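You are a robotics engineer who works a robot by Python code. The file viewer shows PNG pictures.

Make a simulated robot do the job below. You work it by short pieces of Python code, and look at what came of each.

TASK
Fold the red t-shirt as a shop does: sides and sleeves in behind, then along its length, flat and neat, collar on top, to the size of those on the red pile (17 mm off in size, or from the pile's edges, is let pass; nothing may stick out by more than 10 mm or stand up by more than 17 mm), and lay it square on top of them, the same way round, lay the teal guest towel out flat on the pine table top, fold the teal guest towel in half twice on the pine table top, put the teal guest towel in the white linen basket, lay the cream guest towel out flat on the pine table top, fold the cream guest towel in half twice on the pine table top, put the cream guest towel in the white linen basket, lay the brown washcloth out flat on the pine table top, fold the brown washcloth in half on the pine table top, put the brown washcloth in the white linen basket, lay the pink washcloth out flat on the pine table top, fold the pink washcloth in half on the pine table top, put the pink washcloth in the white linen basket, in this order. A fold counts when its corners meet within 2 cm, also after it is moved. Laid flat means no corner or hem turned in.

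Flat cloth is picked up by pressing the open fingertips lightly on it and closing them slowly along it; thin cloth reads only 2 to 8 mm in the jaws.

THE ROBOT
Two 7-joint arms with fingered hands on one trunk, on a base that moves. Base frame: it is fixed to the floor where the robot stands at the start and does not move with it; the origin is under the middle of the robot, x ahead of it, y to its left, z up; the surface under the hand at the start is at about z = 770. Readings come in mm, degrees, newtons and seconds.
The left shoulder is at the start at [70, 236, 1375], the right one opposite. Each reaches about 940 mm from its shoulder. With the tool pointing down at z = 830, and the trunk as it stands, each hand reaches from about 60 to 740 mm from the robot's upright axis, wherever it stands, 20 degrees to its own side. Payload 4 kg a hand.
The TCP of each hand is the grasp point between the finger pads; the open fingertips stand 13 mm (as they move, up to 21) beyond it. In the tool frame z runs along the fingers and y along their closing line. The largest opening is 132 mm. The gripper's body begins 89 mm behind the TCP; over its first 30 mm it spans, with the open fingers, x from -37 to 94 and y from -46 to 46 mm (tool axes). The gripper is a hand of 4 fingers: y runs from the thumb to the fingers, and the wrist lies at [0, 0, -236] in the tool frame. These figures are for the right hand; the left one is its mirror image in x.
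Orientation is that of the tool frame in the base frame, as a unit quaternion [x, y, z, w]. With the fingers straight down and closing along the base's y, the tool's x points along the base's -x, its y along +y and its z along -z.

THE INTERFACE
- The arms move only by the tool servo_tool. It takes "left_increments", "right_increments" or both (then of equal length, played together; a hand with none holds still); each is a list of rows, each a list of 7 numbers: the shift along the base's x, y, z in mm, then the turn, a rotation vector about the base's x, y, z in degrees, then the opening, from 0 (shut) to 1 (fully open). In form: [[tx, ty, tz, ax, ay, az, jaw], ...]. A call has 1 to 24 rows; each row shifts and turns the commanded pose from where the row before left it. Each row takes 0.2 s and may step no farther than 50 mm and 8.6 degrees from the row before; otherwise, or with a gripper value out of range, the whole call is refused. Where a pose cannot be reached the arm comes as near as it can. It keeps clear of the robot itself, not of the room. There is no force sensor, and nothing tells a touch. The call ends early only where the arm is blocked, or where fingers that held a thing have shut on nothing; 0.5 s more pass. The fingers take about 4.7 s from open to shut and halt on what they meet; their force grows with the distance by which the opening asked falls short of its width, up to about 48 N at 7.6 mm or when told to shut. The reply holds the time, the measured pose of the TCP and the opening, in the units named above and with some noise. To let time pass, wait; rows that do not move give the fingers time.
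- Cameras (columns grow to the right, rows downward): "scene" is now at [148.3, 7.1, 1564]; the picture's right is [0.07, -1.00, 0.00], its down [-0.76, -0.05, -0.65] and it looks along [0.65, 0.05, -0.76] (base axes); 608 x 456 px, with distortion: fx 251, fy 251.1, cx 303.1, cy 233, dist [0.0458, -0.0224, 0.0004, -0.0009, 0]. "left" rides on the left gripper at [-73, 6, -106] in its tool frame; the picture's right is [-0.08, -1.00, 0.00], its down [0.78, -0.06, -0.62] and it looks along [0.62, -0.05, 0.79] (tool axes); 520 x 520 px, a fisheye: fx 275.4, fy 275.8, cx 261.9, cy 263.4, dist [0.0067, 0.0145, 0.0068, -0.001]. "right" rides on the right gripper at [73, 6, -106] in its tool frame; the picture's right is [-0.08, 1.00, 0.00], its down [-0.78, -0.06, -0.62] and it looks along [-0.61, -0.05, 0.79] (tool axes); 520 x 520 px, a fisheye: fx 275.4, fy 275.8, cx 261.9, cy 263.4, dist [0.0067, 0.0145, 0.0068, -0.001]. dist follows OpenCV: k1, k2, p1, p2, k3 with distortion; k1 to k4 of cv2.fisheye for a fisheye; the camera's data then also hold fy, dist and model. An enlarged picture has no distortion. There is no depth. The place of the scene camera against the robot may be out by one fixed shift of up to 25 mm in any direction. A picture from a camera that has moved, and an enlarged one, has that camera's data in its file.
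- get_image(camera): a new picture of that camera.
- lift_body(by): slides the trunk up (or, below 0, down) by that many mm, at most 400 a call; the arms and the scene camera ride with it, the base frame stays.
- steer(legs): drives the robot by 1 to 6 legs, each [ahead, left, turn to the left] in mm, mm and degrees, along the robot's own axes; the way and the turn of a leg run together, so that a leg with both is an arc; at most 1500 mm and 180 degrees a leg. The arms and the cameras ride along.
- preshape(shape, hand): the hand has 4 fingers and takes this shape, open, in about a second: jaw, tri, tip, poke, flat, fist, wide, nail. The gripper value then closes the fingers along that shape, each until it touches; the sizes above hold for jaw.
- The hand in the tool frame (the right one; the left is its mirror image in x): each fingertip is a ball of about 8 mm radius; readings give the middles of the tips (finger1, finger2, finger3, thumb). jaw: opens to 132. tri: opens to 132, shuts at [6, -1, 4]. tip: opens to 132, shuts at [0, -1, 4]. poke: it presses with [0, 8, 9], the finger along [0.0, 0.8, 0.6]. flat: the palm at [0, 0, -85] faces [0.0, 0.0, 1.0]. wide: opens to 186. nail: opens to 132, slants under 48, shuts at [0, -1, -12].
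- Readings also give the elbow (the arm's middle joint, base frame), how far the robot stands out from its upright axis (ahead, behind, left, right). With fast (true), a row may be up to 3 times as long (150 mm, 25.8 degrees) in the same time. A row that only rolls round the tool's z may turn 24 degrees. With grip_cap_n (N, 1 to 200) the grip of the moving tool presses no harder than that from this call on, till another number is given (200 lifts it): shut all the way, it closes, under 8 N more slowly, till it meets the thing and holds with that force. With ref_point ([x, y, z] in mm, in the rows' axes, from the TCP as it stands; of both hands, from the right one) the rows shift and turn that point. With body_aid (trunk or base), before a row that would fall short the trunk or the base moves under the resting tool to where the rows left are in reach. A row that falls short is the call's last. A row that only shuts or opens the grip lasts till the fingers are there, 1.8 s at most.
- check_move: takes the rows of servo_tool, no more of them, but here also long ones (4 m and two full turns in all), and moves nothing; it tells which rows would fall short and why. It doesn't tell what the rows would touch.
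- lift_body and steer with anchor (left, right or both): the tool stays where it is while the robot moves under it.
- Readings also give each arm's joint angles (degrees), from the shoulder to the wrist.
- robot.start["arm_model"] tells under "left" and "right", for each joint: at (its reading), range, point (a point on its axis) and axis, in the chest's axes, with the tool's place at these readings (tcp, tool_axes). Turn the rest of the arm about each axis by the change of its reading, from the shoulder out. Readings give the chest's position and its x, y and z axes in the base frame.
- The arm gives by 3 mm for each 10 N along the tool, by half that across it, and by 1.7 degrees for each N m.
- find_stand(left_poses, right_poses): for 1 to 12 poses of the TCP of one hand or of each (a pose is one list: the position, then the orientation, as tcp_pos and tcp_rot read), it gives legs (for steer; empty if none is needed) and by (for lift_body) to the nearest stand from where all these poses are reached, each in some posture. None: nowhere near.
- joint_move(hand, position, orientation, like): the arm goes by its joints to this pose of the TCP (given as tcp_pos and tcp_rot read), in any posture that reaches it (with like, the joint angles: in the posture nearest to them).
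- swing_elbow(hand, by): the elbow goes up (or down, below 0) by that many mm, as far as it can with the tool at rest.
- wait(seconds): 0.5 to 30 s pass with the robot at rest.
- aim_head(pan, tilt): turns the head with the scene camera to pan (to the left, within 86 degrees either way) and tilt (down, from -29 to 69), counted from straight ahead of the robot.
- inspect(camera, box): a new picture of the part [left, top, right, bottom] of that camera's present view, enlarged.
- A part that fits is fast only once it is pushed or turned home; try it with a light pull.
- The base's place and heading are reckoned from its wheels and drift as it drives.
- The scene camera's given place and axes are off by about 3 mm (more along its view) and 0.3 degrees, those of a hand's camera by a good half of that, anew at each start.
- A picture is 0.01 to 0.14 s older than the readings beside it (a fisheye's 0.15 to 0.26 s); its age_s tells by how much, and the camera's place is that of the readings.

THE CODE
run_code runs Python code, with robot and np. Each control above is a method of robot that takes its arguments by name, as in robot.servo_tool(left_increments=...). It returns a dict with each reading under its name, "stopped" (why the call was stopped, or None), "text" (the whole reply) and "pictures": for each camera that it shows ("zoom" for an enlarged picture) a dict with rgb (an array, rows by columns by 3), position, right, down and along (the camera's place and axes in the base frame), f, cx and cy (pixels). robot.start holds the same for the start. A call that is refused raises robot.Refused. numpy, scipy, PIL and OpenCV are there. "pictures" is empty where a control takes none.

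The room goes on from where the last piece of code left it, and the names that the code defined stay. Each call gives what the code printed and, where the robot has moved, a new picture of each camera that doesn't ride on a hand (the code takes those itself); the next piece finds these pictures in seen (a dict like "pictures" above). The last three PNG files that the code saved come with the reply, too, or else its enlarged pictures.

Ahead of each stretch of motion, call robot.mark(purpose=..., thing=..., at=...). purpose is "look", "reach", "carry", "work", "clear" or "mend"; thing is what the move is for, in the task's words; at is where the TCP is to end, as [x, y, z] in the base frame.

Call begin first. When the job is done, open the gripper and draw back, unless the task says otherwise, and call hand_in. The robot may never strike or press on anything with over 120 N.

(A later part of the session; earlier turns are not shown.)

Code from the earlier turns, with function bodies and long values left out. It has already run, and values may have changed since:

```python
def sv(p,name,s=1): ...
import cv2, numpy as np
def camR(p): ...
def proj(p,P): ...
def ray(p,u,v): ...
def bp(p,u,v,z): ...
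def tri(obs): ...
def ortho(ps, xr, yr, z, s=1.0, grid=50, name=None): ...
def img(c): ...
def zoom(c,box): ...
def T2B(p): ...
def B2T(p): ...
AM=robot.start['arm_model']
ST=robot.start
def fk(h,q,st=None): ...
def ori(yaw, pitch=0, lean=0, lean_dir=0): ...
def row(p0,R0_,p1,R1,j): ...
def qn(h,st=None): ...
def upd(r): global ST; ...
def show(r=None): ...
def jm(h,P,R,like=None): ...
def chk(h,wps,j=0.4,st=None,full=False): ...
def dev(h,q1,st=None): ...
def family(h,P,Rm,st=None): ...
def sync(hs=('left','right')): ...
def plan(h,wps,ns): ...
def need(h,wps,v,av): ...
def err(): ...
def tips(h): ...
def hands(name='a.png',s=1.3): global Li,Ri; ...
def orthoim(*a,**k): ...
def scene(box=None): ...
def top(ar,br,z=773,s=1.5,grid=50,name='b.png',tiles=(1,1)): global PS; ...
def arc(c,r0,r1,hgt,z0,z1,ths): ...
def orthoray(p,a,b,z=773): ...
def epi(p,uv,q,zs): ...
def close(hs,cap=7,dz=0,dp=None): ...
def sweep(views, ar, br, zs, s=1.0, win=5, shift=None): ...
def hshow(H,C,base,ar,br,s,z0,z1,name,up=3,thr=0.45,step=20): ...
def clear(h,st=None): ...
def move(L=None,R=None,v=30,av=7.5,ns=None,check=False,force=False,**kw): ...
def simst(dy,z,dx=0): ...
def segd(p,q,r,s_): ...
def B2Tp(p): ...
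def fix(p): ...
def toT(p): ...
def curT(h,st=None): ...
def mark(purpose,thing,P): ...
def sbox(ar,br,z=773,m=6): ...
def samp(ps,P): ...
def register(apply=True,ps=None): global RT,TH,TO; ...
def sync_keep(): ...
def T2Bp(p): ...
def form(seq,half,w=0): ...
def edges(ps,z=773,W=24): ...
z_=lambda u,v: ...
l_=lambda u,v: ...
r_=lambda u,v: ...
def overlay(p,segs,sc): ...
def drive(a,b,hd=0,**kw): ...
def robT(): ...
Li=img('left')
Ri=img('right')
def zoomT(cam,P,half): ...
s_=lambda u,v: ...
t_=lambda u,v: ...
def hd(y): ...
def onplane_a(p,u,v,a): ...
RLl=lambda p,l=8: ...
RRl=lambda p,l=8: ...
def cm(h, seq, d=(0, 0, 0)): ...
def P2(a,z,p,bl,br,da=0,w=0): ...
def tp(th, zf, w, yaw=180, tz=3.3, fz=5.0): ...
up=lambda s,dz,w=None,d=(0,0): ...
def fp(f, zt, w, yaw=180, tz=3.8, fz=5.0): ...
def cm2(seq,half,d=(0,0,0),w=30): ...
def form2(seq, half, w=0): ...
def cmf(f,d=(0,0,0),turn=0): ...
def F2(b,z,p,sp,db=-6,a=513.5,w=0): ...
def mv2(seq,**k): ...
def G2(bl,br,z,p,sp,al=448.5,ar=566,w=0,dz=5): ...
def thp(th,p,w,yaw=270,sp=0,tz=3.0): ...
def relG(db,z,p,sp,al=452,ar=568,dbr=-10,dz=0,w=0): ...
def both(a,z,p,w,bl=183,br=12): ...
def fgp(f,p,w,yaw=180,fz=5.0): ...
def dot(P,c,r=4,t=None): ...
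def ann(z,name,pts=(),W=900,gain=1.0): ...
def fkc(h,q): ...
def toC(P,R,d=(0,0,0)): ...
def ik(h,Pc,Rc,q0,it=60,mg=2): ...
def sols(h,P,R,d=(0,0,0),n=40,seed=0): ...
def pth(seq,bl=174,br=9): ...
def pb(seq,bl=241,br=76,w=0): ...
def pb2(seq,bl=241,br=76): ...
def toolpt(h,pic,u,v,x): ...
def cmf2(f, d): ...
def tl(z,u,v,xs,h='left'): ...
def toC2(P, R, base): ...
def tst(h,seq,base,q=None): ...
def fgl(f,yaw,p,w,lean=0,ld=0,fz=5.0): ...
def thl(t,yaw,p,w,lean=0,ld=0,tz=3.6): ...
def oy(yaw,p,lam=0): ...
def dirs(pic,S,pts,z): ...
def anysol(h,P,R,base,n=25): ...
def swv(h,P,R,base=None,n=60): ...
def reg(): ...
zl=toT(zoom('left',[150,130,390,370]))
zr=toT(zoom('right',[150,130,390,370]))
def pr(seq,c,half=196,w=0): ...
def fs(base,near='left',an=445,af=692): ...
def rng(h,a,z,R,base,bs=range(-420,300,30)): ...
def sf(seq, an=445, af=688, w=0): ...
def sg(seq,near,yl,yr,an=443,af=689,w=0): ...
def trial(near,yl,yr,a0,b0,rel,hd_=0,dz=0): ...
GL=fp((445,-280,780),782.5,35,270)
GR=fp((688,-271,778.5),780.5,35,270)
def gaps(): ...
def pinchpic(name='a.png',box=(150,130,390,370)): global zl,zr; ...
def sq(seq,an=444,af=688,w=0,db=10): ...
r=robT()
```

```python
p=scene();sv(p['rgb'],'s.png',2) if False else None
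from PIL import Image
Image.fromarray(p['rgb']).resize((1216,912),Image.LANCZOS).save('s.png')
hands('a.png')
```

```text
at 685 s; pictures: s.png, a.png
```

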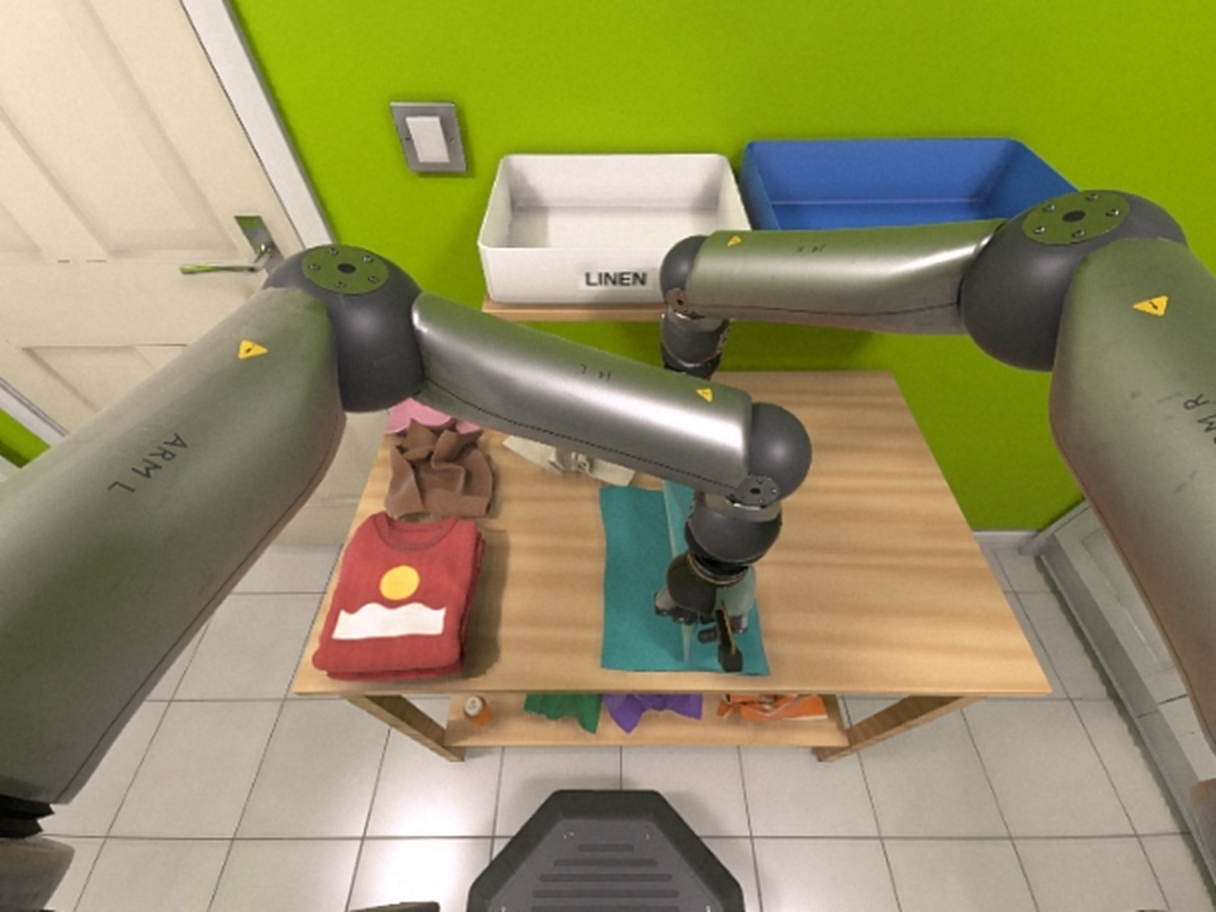

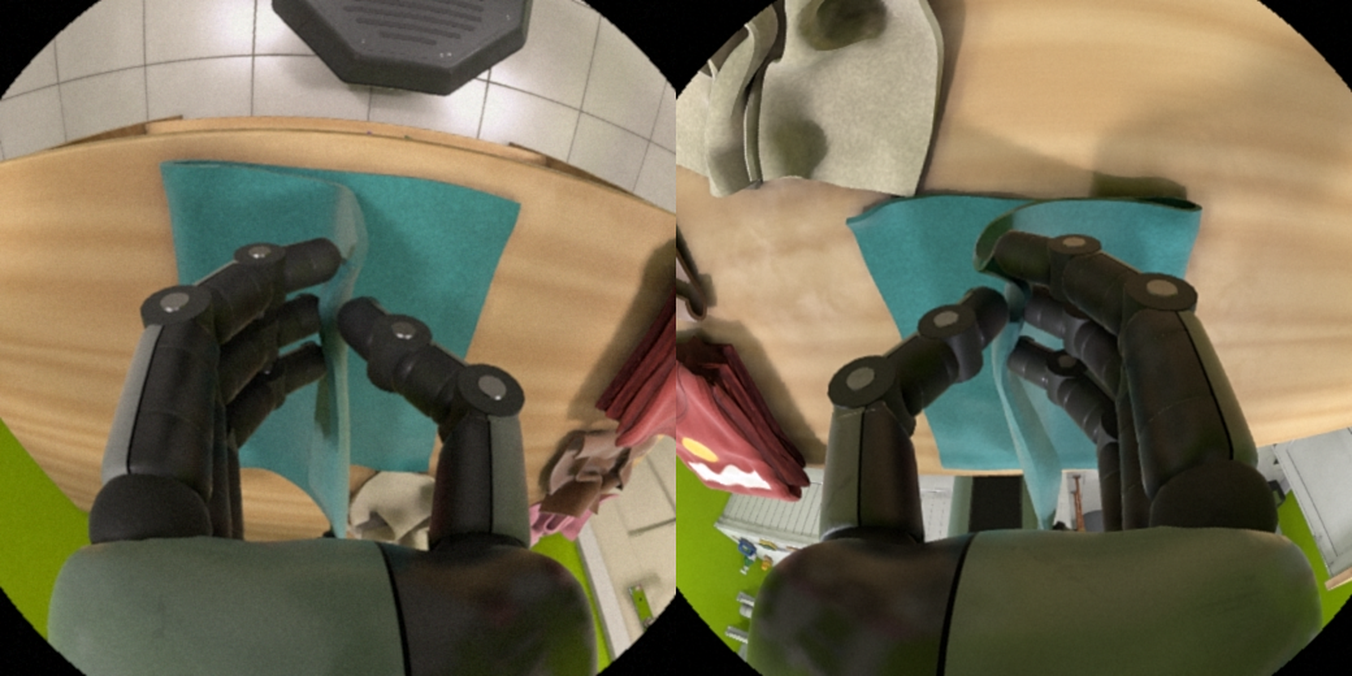

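```python
seq=[(95,862,8),(125,835,15),(145,808,18),(152,794,18)]
f=sq(seq,438,684,db=6)
for bb in (255,273,290):
    print(bb)
    print(' L',tst('left',[(curT('left')[0],curT('left')[1])]+f['L'],(63,bb,0)))
    print(' R',tst('right',[(curT('right')[0],curT('right')[1])]+f['R'],(63,bb,0)))
print(gaps(),tips('left').round(1),tips('right').round(1))
pinchpic('a.png')
```

```text
255
 L [(0, [81, -21, -101, 72, -80, -6, 94]), (0, [77, -7, -100, 89, -73, -13, 95]), (0, [73, 4, -102, 98, -63, -19, 88]), (0, [70, 10, -104, 99, -56, -21, 82]), (0, [69, 11, -105, 99, -55, -21, 80])]
 R [(0, [95, 20, -122, 69, -62, 15, -128]), (0, [92, 9, -125, 63, -67, 12, -124]), (0, [87, -3, -129, 50, -70, 14, -123]), (0, [81, -13, -135, 35, -71, 18, -126]), (0, [78, -16, -139, 28, -70, 21, -128])]
273
 L [(8, [78, -21, -97, 70, -82, -11, 91]), (0, [84, -12, -108, 87, -65, -6, 98]), (0, [81, -1, -110, 96, -56, -13, 94]), (0, [78, 4, -113, 98, -49, -16, 88]), (0, [76, 5, -114, 97, -47, -16, 86])]
 R [(0, [95, 22, -123, 70, -62, 15, -130]), (0, [93, 12, -125, 65, -66, 12, -125]), (0, [88, 0, -129, 53, -70, 13, -124]), (0, [83, -9, -134, 40, -71, 16, -126]), (0, [80, -12, -136, 34, -70, 17, -127])]
290
 L [(17, [75, -21, -94, 69, -82, -14, 90]), (0, [84, -14, -108, 84, -65, -5, 98]), (0, [80, -4, -110, 93, -56, -12, 94]), (0, [77, 1, -113, 95, -49, -15, 89]), (0, [76, 2, -114, 95, -48, -16, 87])]
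 R [(0, [95, 23, -123, 70, -62, 15, -131]), (0, [93, 14, -125, 66, -66, 11, -126]), (0, [89, 2, -129, 55, -69, 12, -124]), (0, [83, -6, -133, 44, -70, 14, -125]), (0, [81, -8, -134, 39, -69, 15, -126])]
[np.float64(4.4), np.float64(5.5)] [[422.8  50.  878. ]
 [445.4  47.2 876.8]
 [467.6  49.  878. ]
 [443.8  67.6 880.1]] [[713.1  67.1 878.4]
 [690.2  60.3 875.9]
 [666.   68.4 877.6]
 [689.7  81.8 878.8]]
at 685 s; pictures: a.png
```

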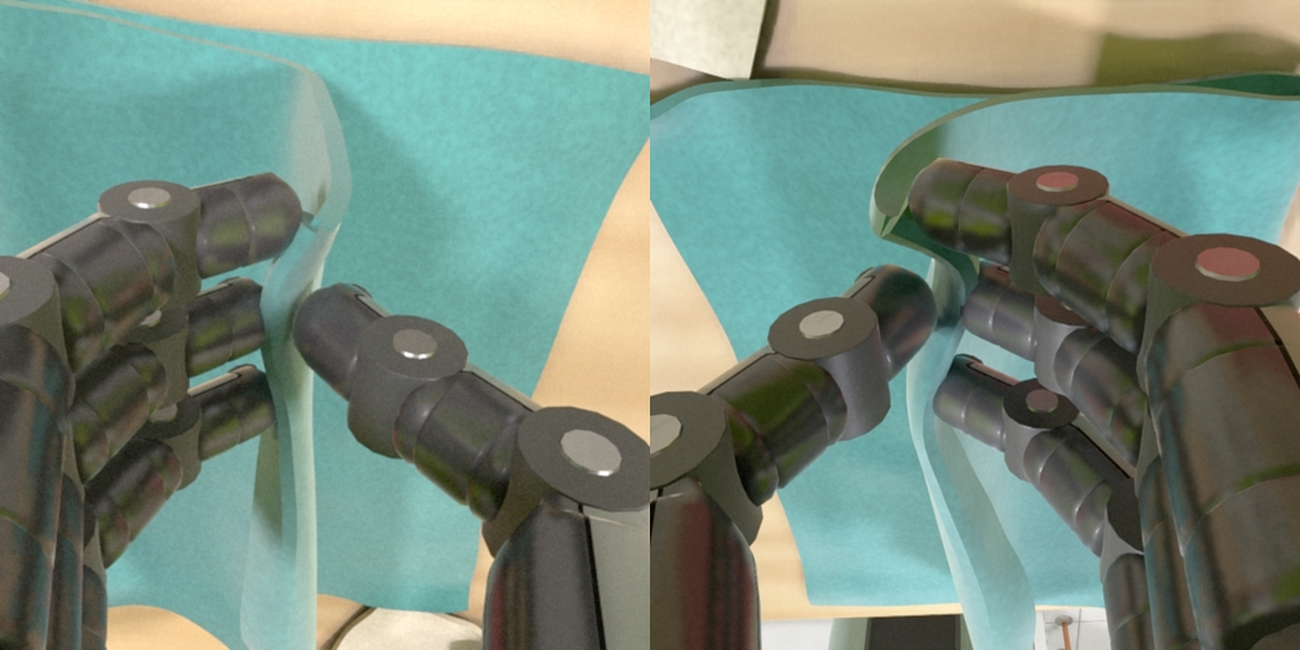

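```python
mark('work','teal guest towel',[438,150,795])
drive(64,253,0,anchor='both')
show()
print(cmf(sq([(95,862,8),(125,835,15),(145,808,18),(152,794,18)],438,684,db=6)))
```

```text
leg [ 0.6 79.  -0.1] stopped None now [ 66.  254.1   0.2]
t 687.0 stopped None base [78.6, 252.6, -2.2] chest [81.9, 249.7, 1301.3]
left T [445.5  59.9 882. ] y [-0.0, -1.0, -0.0] z [0.0, 0.0, -1.0] w 8.1 q [87.2, -21.9, -107.2, 75.9, -73.8, 0.9, 98.4] elb [ 446.4  334.2 1277. ]
right T [689.9  70.1 882.3] y [-0.0, -1.0, -0.0] z [-0.0, 0.0, -1.0] w 0.0 q [95.1, 20.3, -121.9, 70.6, -62.5, 14.2, -127.6] elb [ 471.5  -75.4 1315. ]
ok
at 687 s; pictures: scene
```

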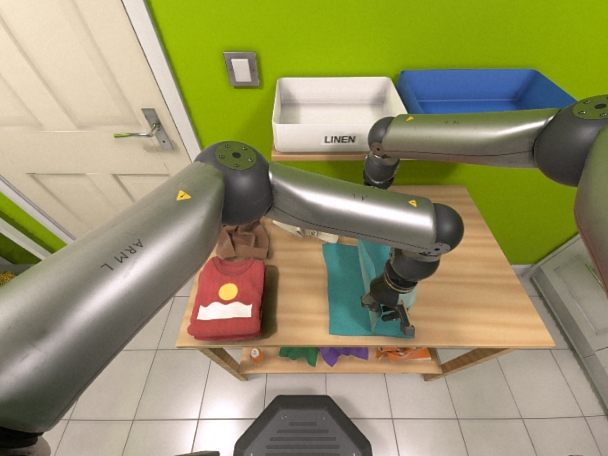

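```python
move(**sq([(95,864,8),(122,838,15),(138,812,18)],439,684,db=6),v=16)
v=reg();show();hands('a.png')
im1=orthoim(toT(Li),(380,520),(60,240),776,4,grid=20);im2=orthoim(toT(Ri),(620,760),(60,240),776,4,grid=20)
sv(np.hstack([im1,im2]),'b.png')
```

```text
left T [439.  140.6 812.3] err [0.  2.6 0.3] ang 0.1 w 7.0 q [78, 6, -112, 101, -50, -17, 88]
right T [684.2 146.7 812.6] err [0.2 2.7 0.6] ang 0.4 w 0.0 q [84, -10, -133, 42, -71, 15, -124]
edges {'R': 0, 'L': 6, 'F': 25} da,db,mrad,dw [-0.4  2.1  4.9  0. ] mad 0.9
t 689.1 stopped None base [78.6, 252.6, -2.2] chest [82.2, 253.1, 1300.5]
left T [440.1 139.3 812.3] y [-0.01, -0.95, 0.31] z [-0.0, -0.31, -0.95] w 7.0 q [77.9, 6.1, -112.2, 100.6, -50.2, -16.6, 88.5] elb [ 475.9  497.  1216.1]
right T [685.3 144.2 812.6] y [-0.0, -0.95, 0.31] z [0.0, -0.31, -0.95] w 0.0 q [83.6, -9.5, -132.8, 41.8, -71.2, 14.9, -124.0] elb [ 470.7   98.5 1241. ]
at 689 s; pictures: scene, a.png, b.png
```

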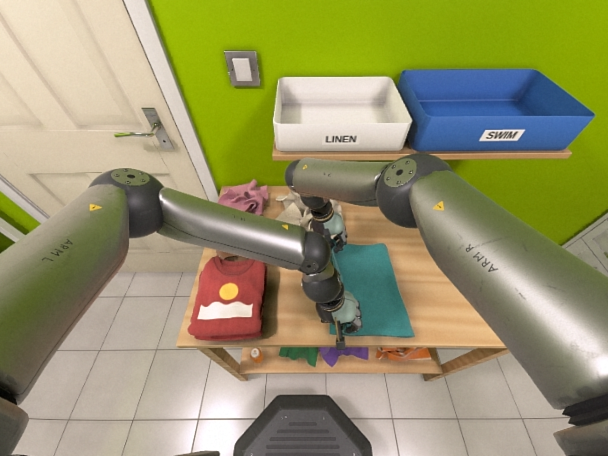

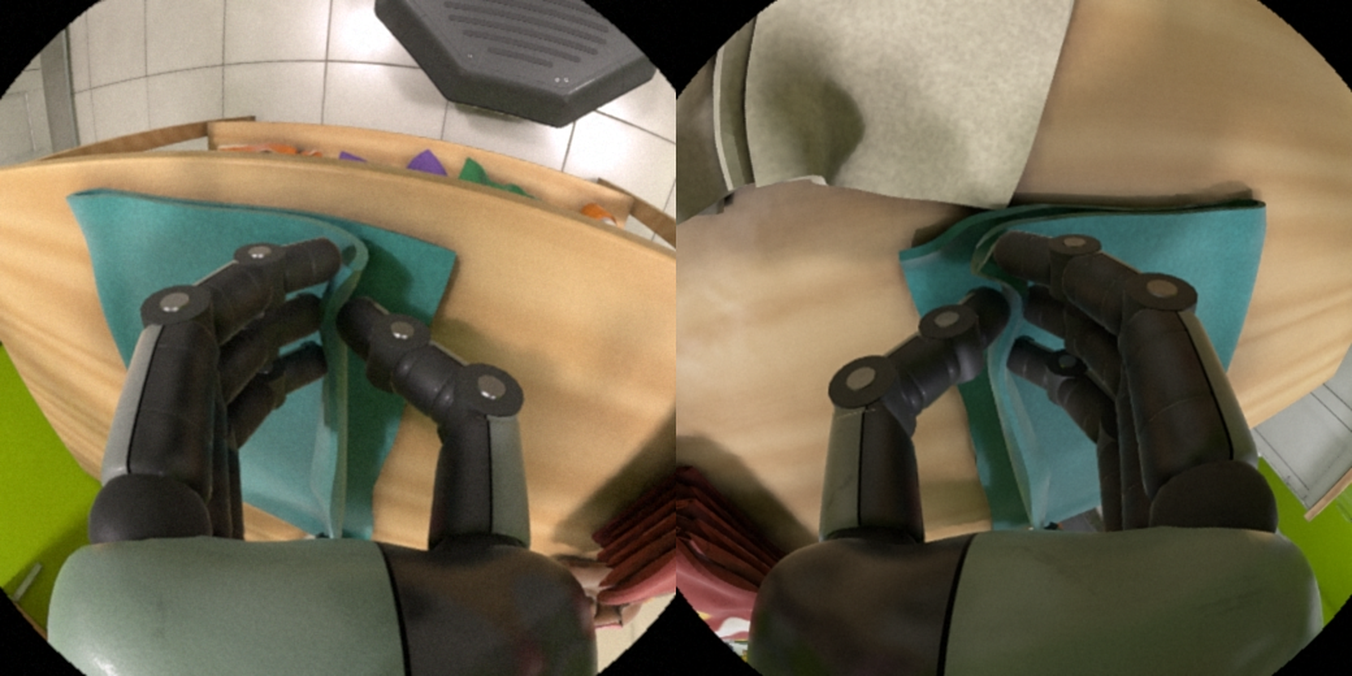

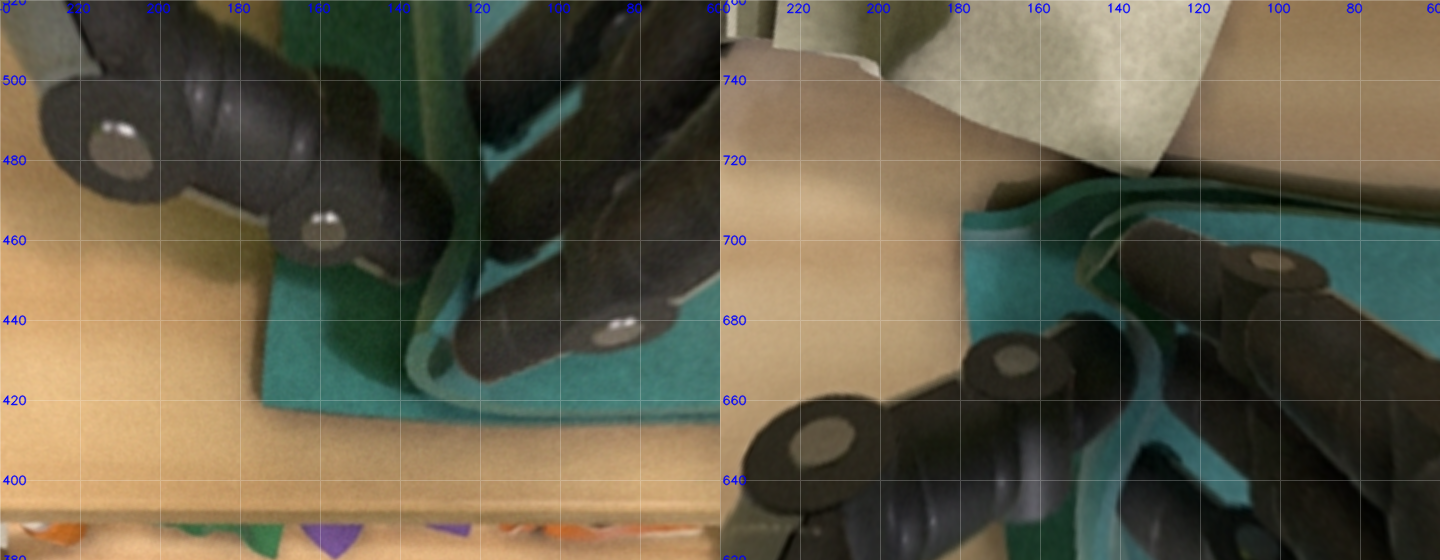

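```python
top((380,760),(-100,240),775,3,grid=20,name='b.png')
pinchpic('a.png')
im1=orthoim(toT(Li),(380,560),(-80,200),776,3,grid=20);im2=orthoim(toT(Ri),(580,760),(-80,200),776,3,grid=20)
sv(np.vstack([im2,im1]),'c.png')
```

```text
at 689 s; pictures: b.png, a.png, c.png
```

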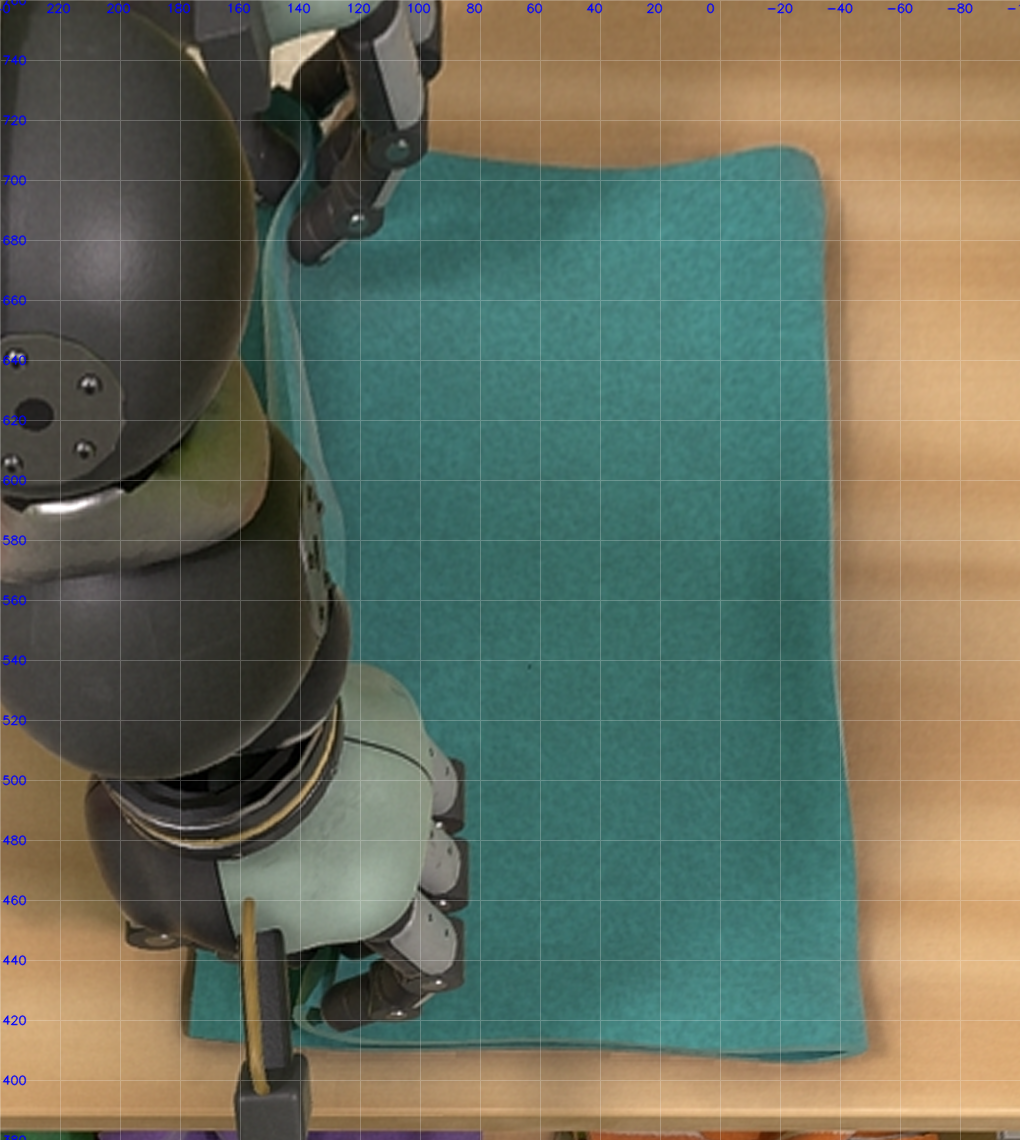

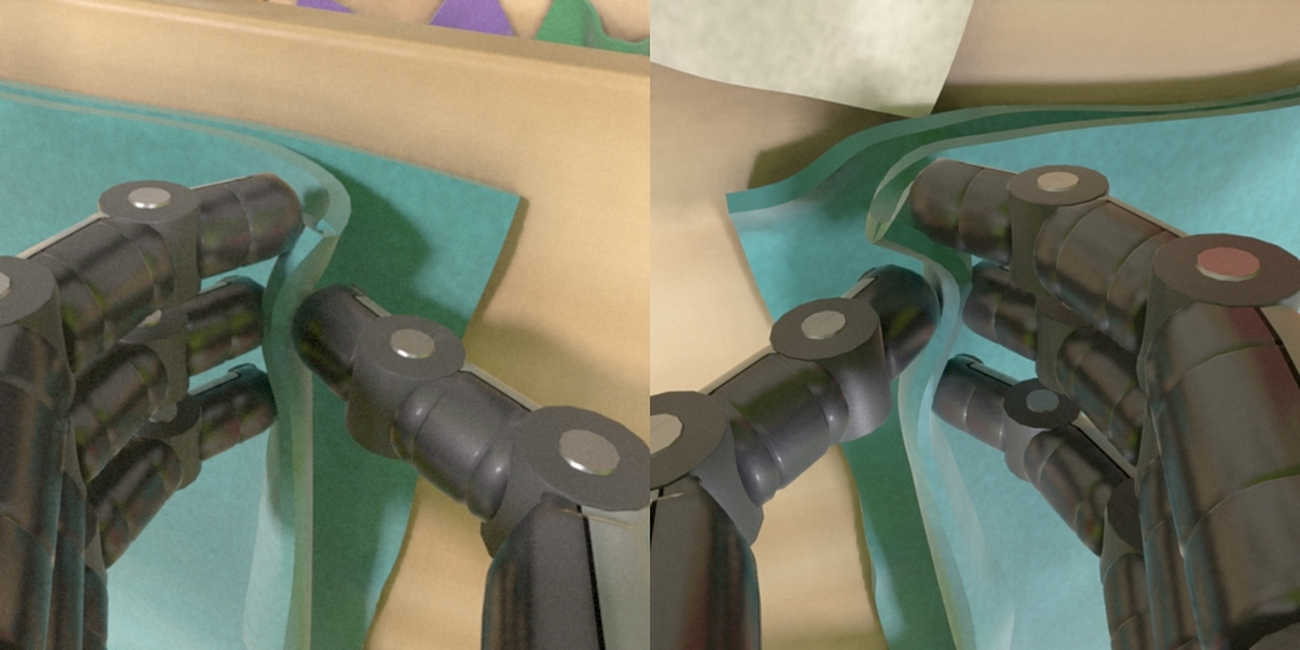

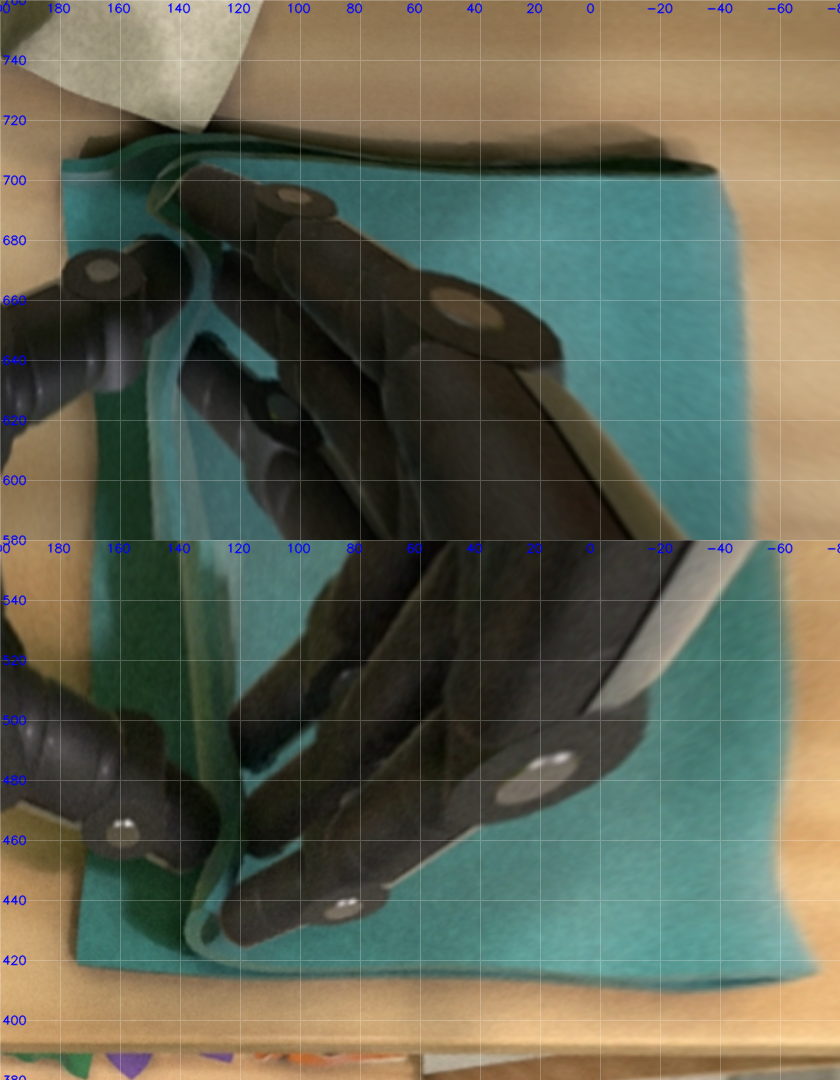

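```python
move(L=[(np.array([441,148,802]),ori(270,17),0),(np.array([441,152,796]),ori(270,14),0)],R=[(np.array([686,151,801]),ori(270,17),0),(np.array([686,154,794]),ori(270,14),0)],ns=[2,2])
print(tips('left').round(1),tips('right').round(1))
mark('clear','teal guest towel',[441,215,840])
def relseq(a,b0,z0):
    return [fgp([a,b0+2,z0],6,16,270),fgp([a,b0+12,z0-1],2,26,270),fgp([a,b0+26,z0],2,30,270),fgp([a,b0+38,z0+6],2,30,270),fgp([a,b0+44,z0+40],2,30,270)]
L_=relseq(441,142,793);R_=relseq(686,146,791)
print(cmf(dict(L=L_,R=R_)))
print(tst('right',R_,robT()))
```

```text
left T [441.  150.4 796.2] err [ 0.  -1.6  0.2] ang 0.4 w 6.7 q [77, 4, -113, 98, -53, -16, 90]
right T [686.8 153.  793.4] err [ 0.8 -1.  -0.6] ang 0.3 w 0.0 q [82, -8, -132, 40, -67, 16, -125]
[[418.9 141.6 794.5]
 [440.7 137.9 794.6]
 [463.8 140.3 794.5]
 [441.1 158.7 791.5]] [[710.5 150.3 789.9]
 [687.6 143.3 789.1]
 [663.4 151.7 788.9]
 [686.8 163.  786.4]]
ok
[(0, [83, -2, -126, 48, -62, 14, -125]), (0, [83, 0, -124, 50, -60, 14, -125]), (0, [82, -2, -124, 47, -61, 15, -124]), (0, [83, -4, -124, 46, -61, 16, -124]), (0, [87, -3, -122, 51, -64, 16, -122])]
at 690 s; pictures: scene
```

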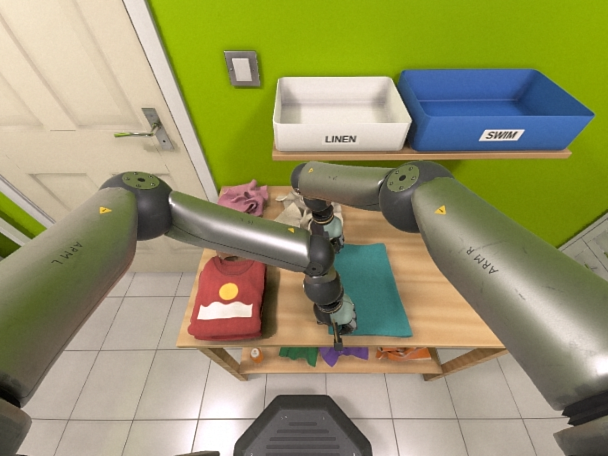

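```python
move(L=L_,R=R_,ns=[3,2,2,1,2])
hands('a.png')
im1=orthoim(toT(Li),(380,520),(80,240),777,4,grid=20);im2=orthoim(toT(Ri),(620,760),(80,240),777,4,grid=20)
sv(np.hstack([im1,im2]),'c.png')
top((380,760),(-100,240),775,3,grid=20,name='b.png')
```

```text
left T [440.4 206.9 837.9] err [-0.6 -2.2  0.7] ang 0.2 w 29.2 q [84, 3, -112, 103, -68, -11, 100]
right T [684.9 210.2 834.9] err [-1.1 -3.  -0.3] ang 0.6 w 28.1 q [87, -2, -122, 52, -64, 15, -122]
at 694 s; pictures: scene, a.png, c.png, b.png
```

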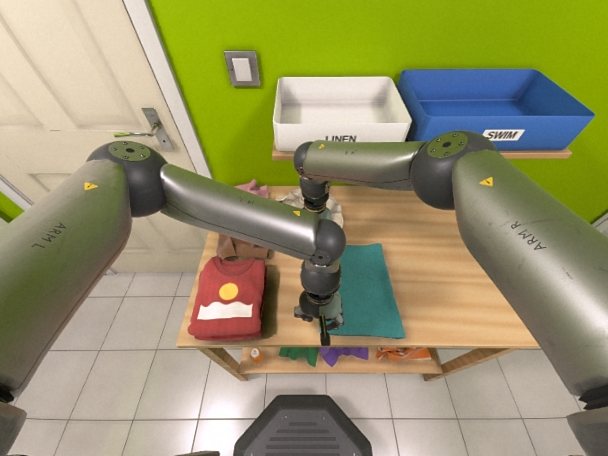

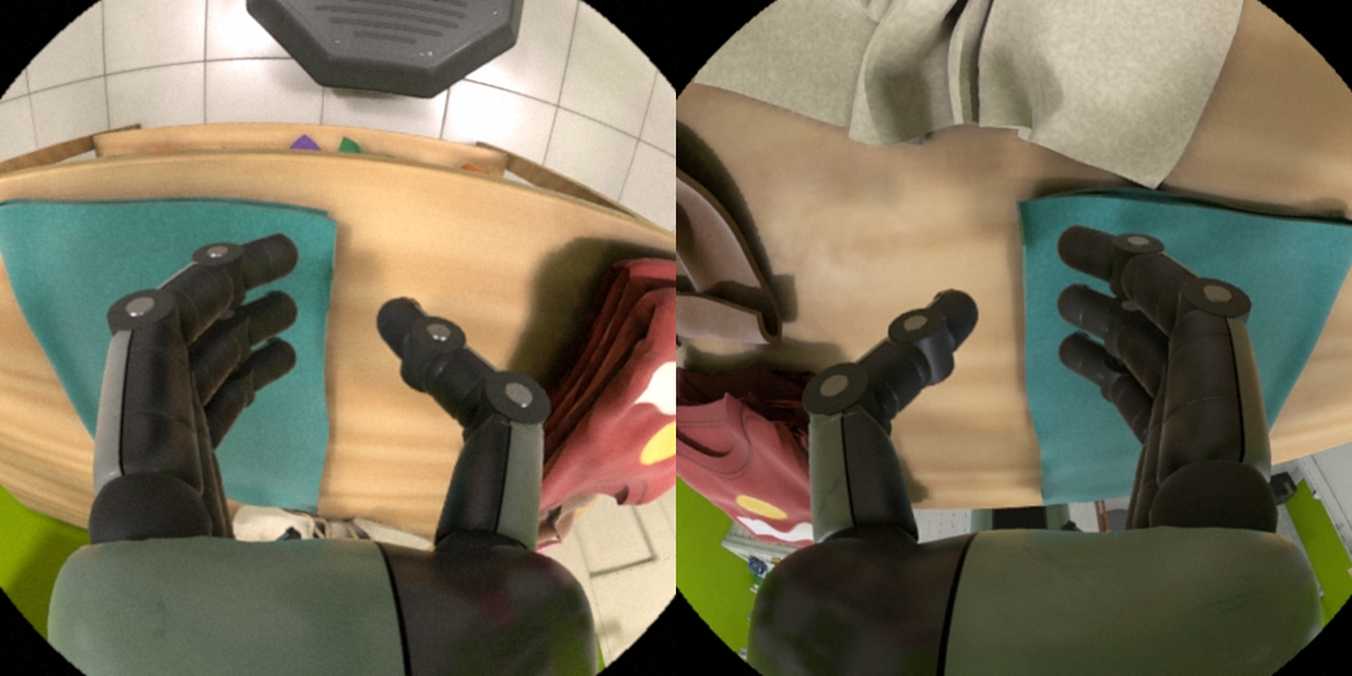

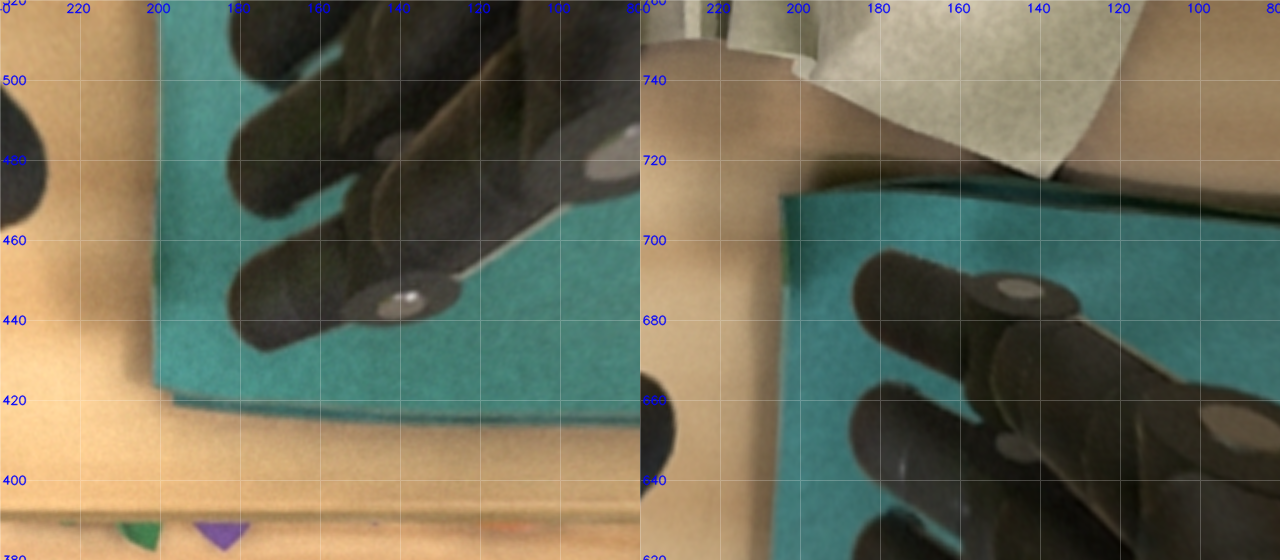

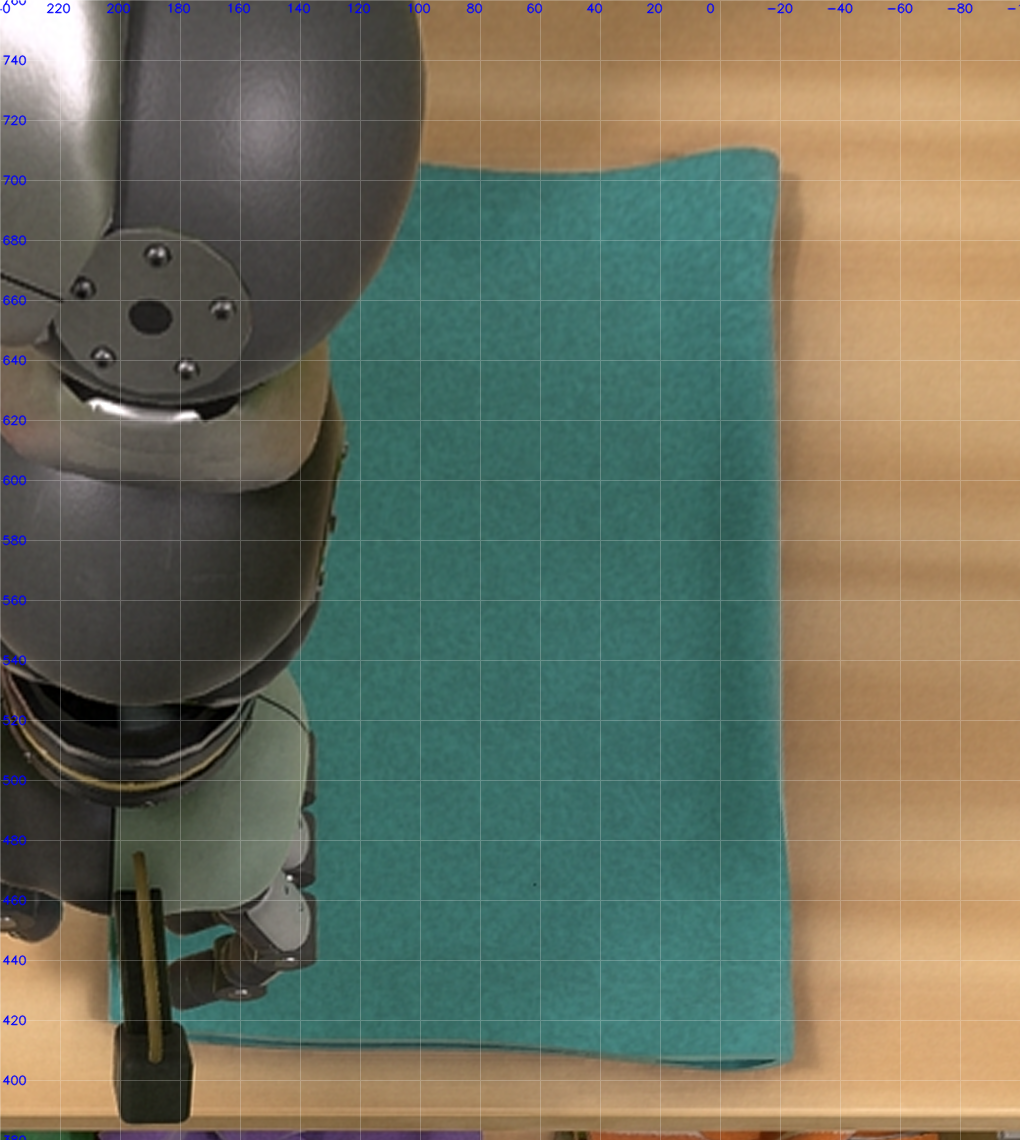

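```python
zr=zoomT('right',[710,190,778],50);ann(zr,'c.png',W=700,gain=1.5)
Lp=tp([722,179,812],818,42);Rp=tp([719,8,812],818,42)
print(Lp[0],Rp[0])
b0=(60,92,0)
pl=curT('left');pr_=curT('right');d=np.array([0,92-254,0])
print(tst('left',[(pl[0]+d,pl[1]),(np.array([560,130,850]),ori(225,0)),Lp],b0))
print(tst('right',[(pr_[0]+d,pr_[1]),(np.array([690,20,845]),ori(225,0)),Rp],b0))
print(AM['left']['range'])
```

```text
[692.7 179.  819.2] [689.7   8.  819.2]
[(0, [84, 3, -112, 101, -67, -10, 98]), (0, [93, 10, -121, 91, -60, 3, 35]), (0, [87, -6, -144, 41, -51, 42, -30])]
[(0, [86, -4, -123, 47, -64, 18, -124]), (0, [84, 4, -110, 50, -70, 8, -87]), (0, [77, -12, -130, 16, -72, 36, -54])]
[[-66.0, 170.0], [-23.0, 147.0], [-147.0, 147.0], [2.0, 144.0], [-84.0, 84.0], [-115.0, 115.0], [-172.0, 172.0]]
at 694 s; pictures: c.png
```

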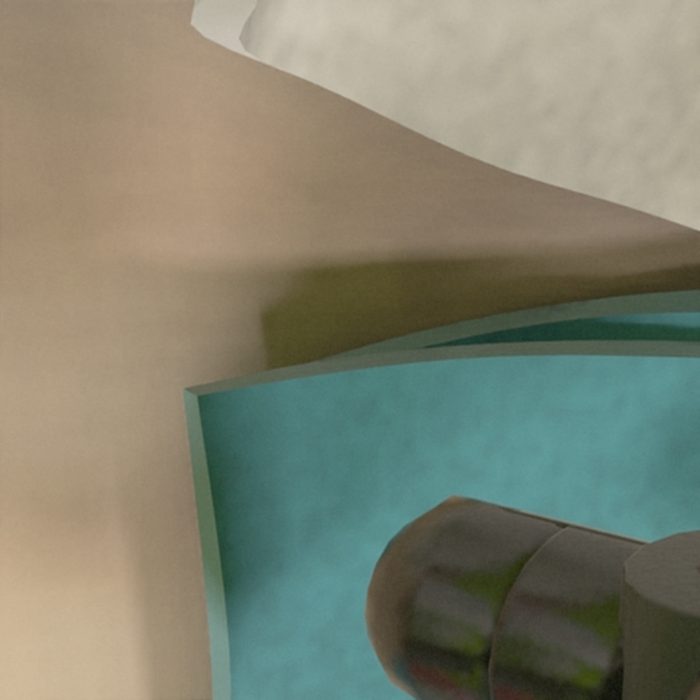

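```python
mark('reach','teal guest towel',[692,92,819])
move(L=[(np.array([470,215,875]),ori(255,0),36)],R=[(np.array([685,200,872]),ori(255,0),36)])
drive(62,92,0)
upd(robot.lift_body(by=-30));sync_keep()
move(L=[(np.array([580,140,850]),ori(215,0),42),Lp],R=[(np.array([688,20,842]),ori(215,0),42),Rp],v=45)
reg();show();hands('a.png')
im1=orthoim(toT(Li),(640,780),(110,250),777,4,grid=20);im2=orthoim(toT(Ri),(640,780),(-60,80),777,4,grid=20)
sv(np.hstack([im1,im2]),'c.png')
```

```text
left T [470.1 213.  875.4] err [ 0.1 -2.   0.4] ang 0.3 w 34.8 q [90, 3, -110, 102, -70, -4, 84]
right T [684.7 197.5 872. ] err [-0.3 -2.5 -0. ] ang 0.3 w 34.4 q [90, 5, -115, 60, -68, 12, -108]
leg [  -5.6 -162.6    0.1] stopped None now [61.1 90.6  0.2]
left T [694.  179.1 817.9] err [ 1.4  0.1 -1.3] ang 0.2 w 40.3 q [89, -4, -133, 42, -62, 35, -38]
right T [690.3   7.6 818.5] err [ 0.6 -0.4 -0.7] ang 0.2 w 38.9 q [84, -3, -120, 35, -73, 25, -48]
edges {'R': 23, 'L': 15, 'F': 31} da,db,mrad,dw [-0.5 -1.4  3.3  0.2] mad 0.36
t 701.2 stopped None base [65.8, 89.0, -1.9] chest [70.6, 90.4, 1271.0]
left T [695.1 180.2 817.9] y [-0.99, 0.0, 0.13] z [-0.13, 0.0, -0.99] w 40.3 q [88.6, -3.5, -133.2, 42.1, -62.2, 35.2, -37.7] elb [ 476.7  283.5 1241.9]
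right T [690.8   8.8 818.5] y [-0.99, 0.0, 0.13] z [-0.13, -0.0, -0.99] w 38.9 q [84.2, -2.9, -119.6, 35.4, -73.1, 24.8, -48.5] elb [ 473.5  -99.  1220.9]
at 701 s; pictures: scene, a.png, c.png
```

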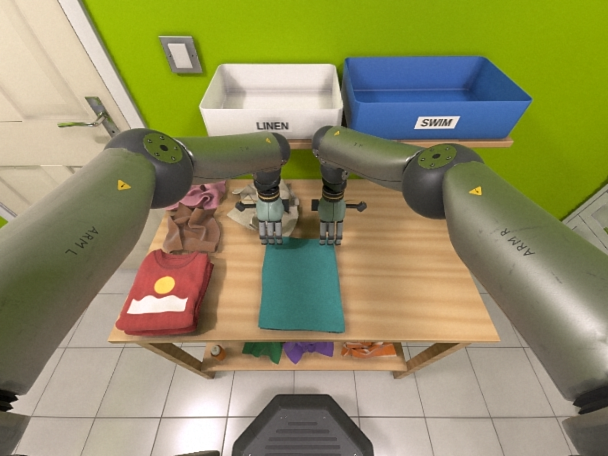

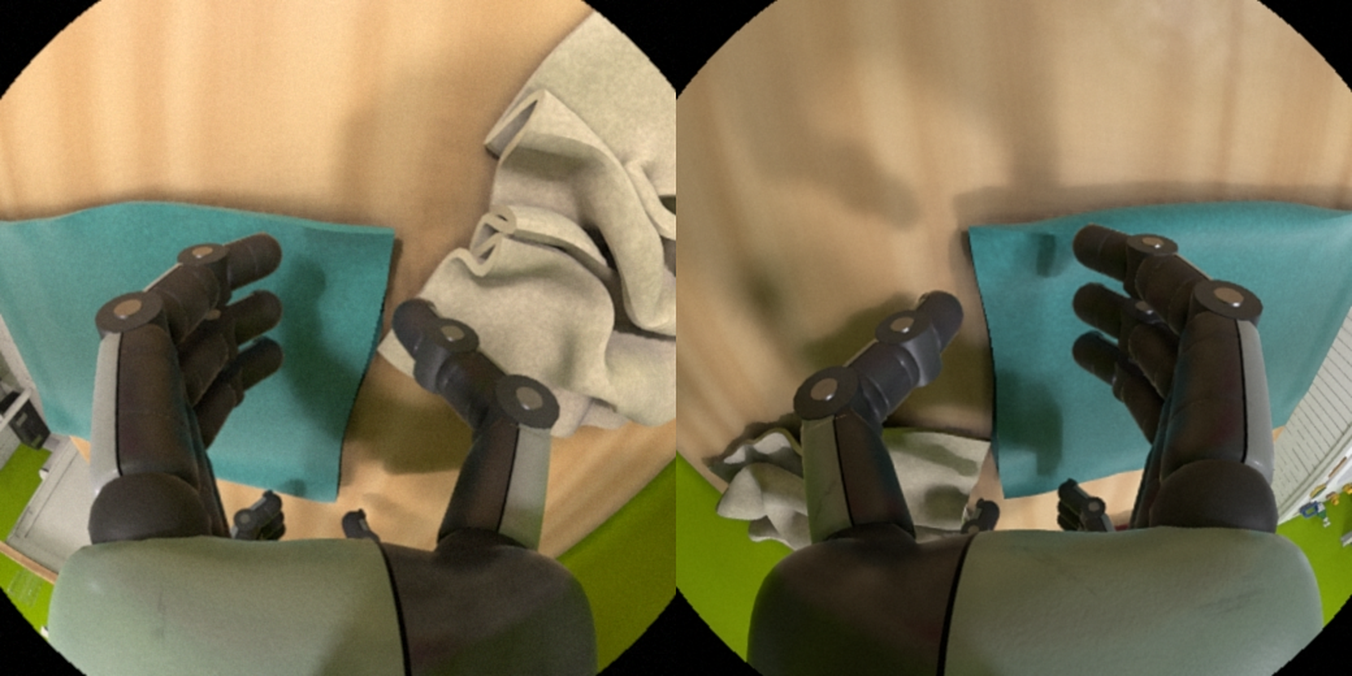

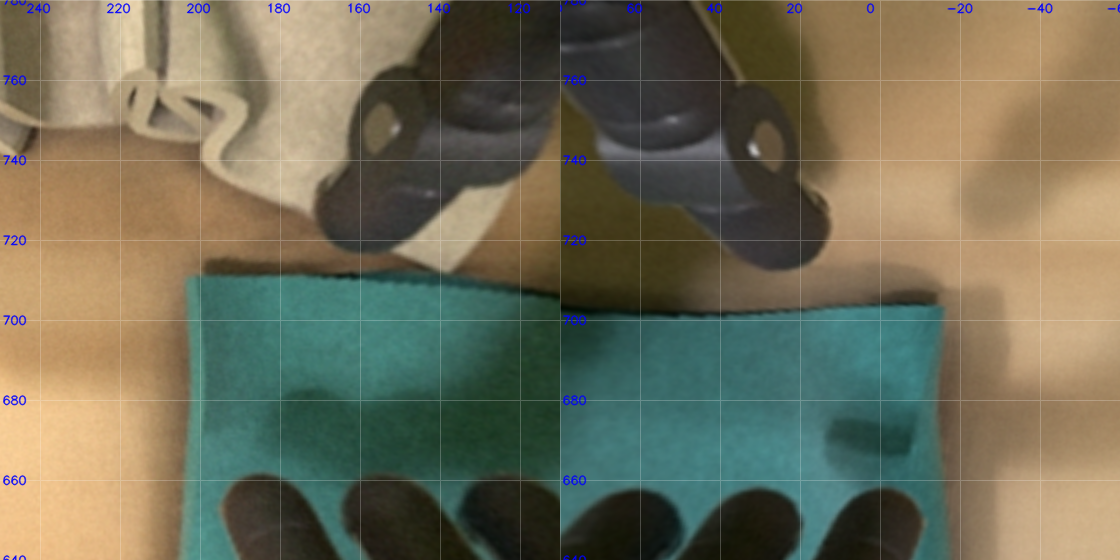

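```python
zl=zoomT('left',[700,190,778],44);ann(zl,'a.png',W=800,gain=1.5)
zr=zoomT('right',[700,0,778],44);ann(zr,'c.png',W=800,gain=1.5)
top((380,760),(-60,240),776,3,grid=20,name='b.png',tiles=(2,1))
```

```text
at 701 s; pictures: a.png, c.png, b.png
```

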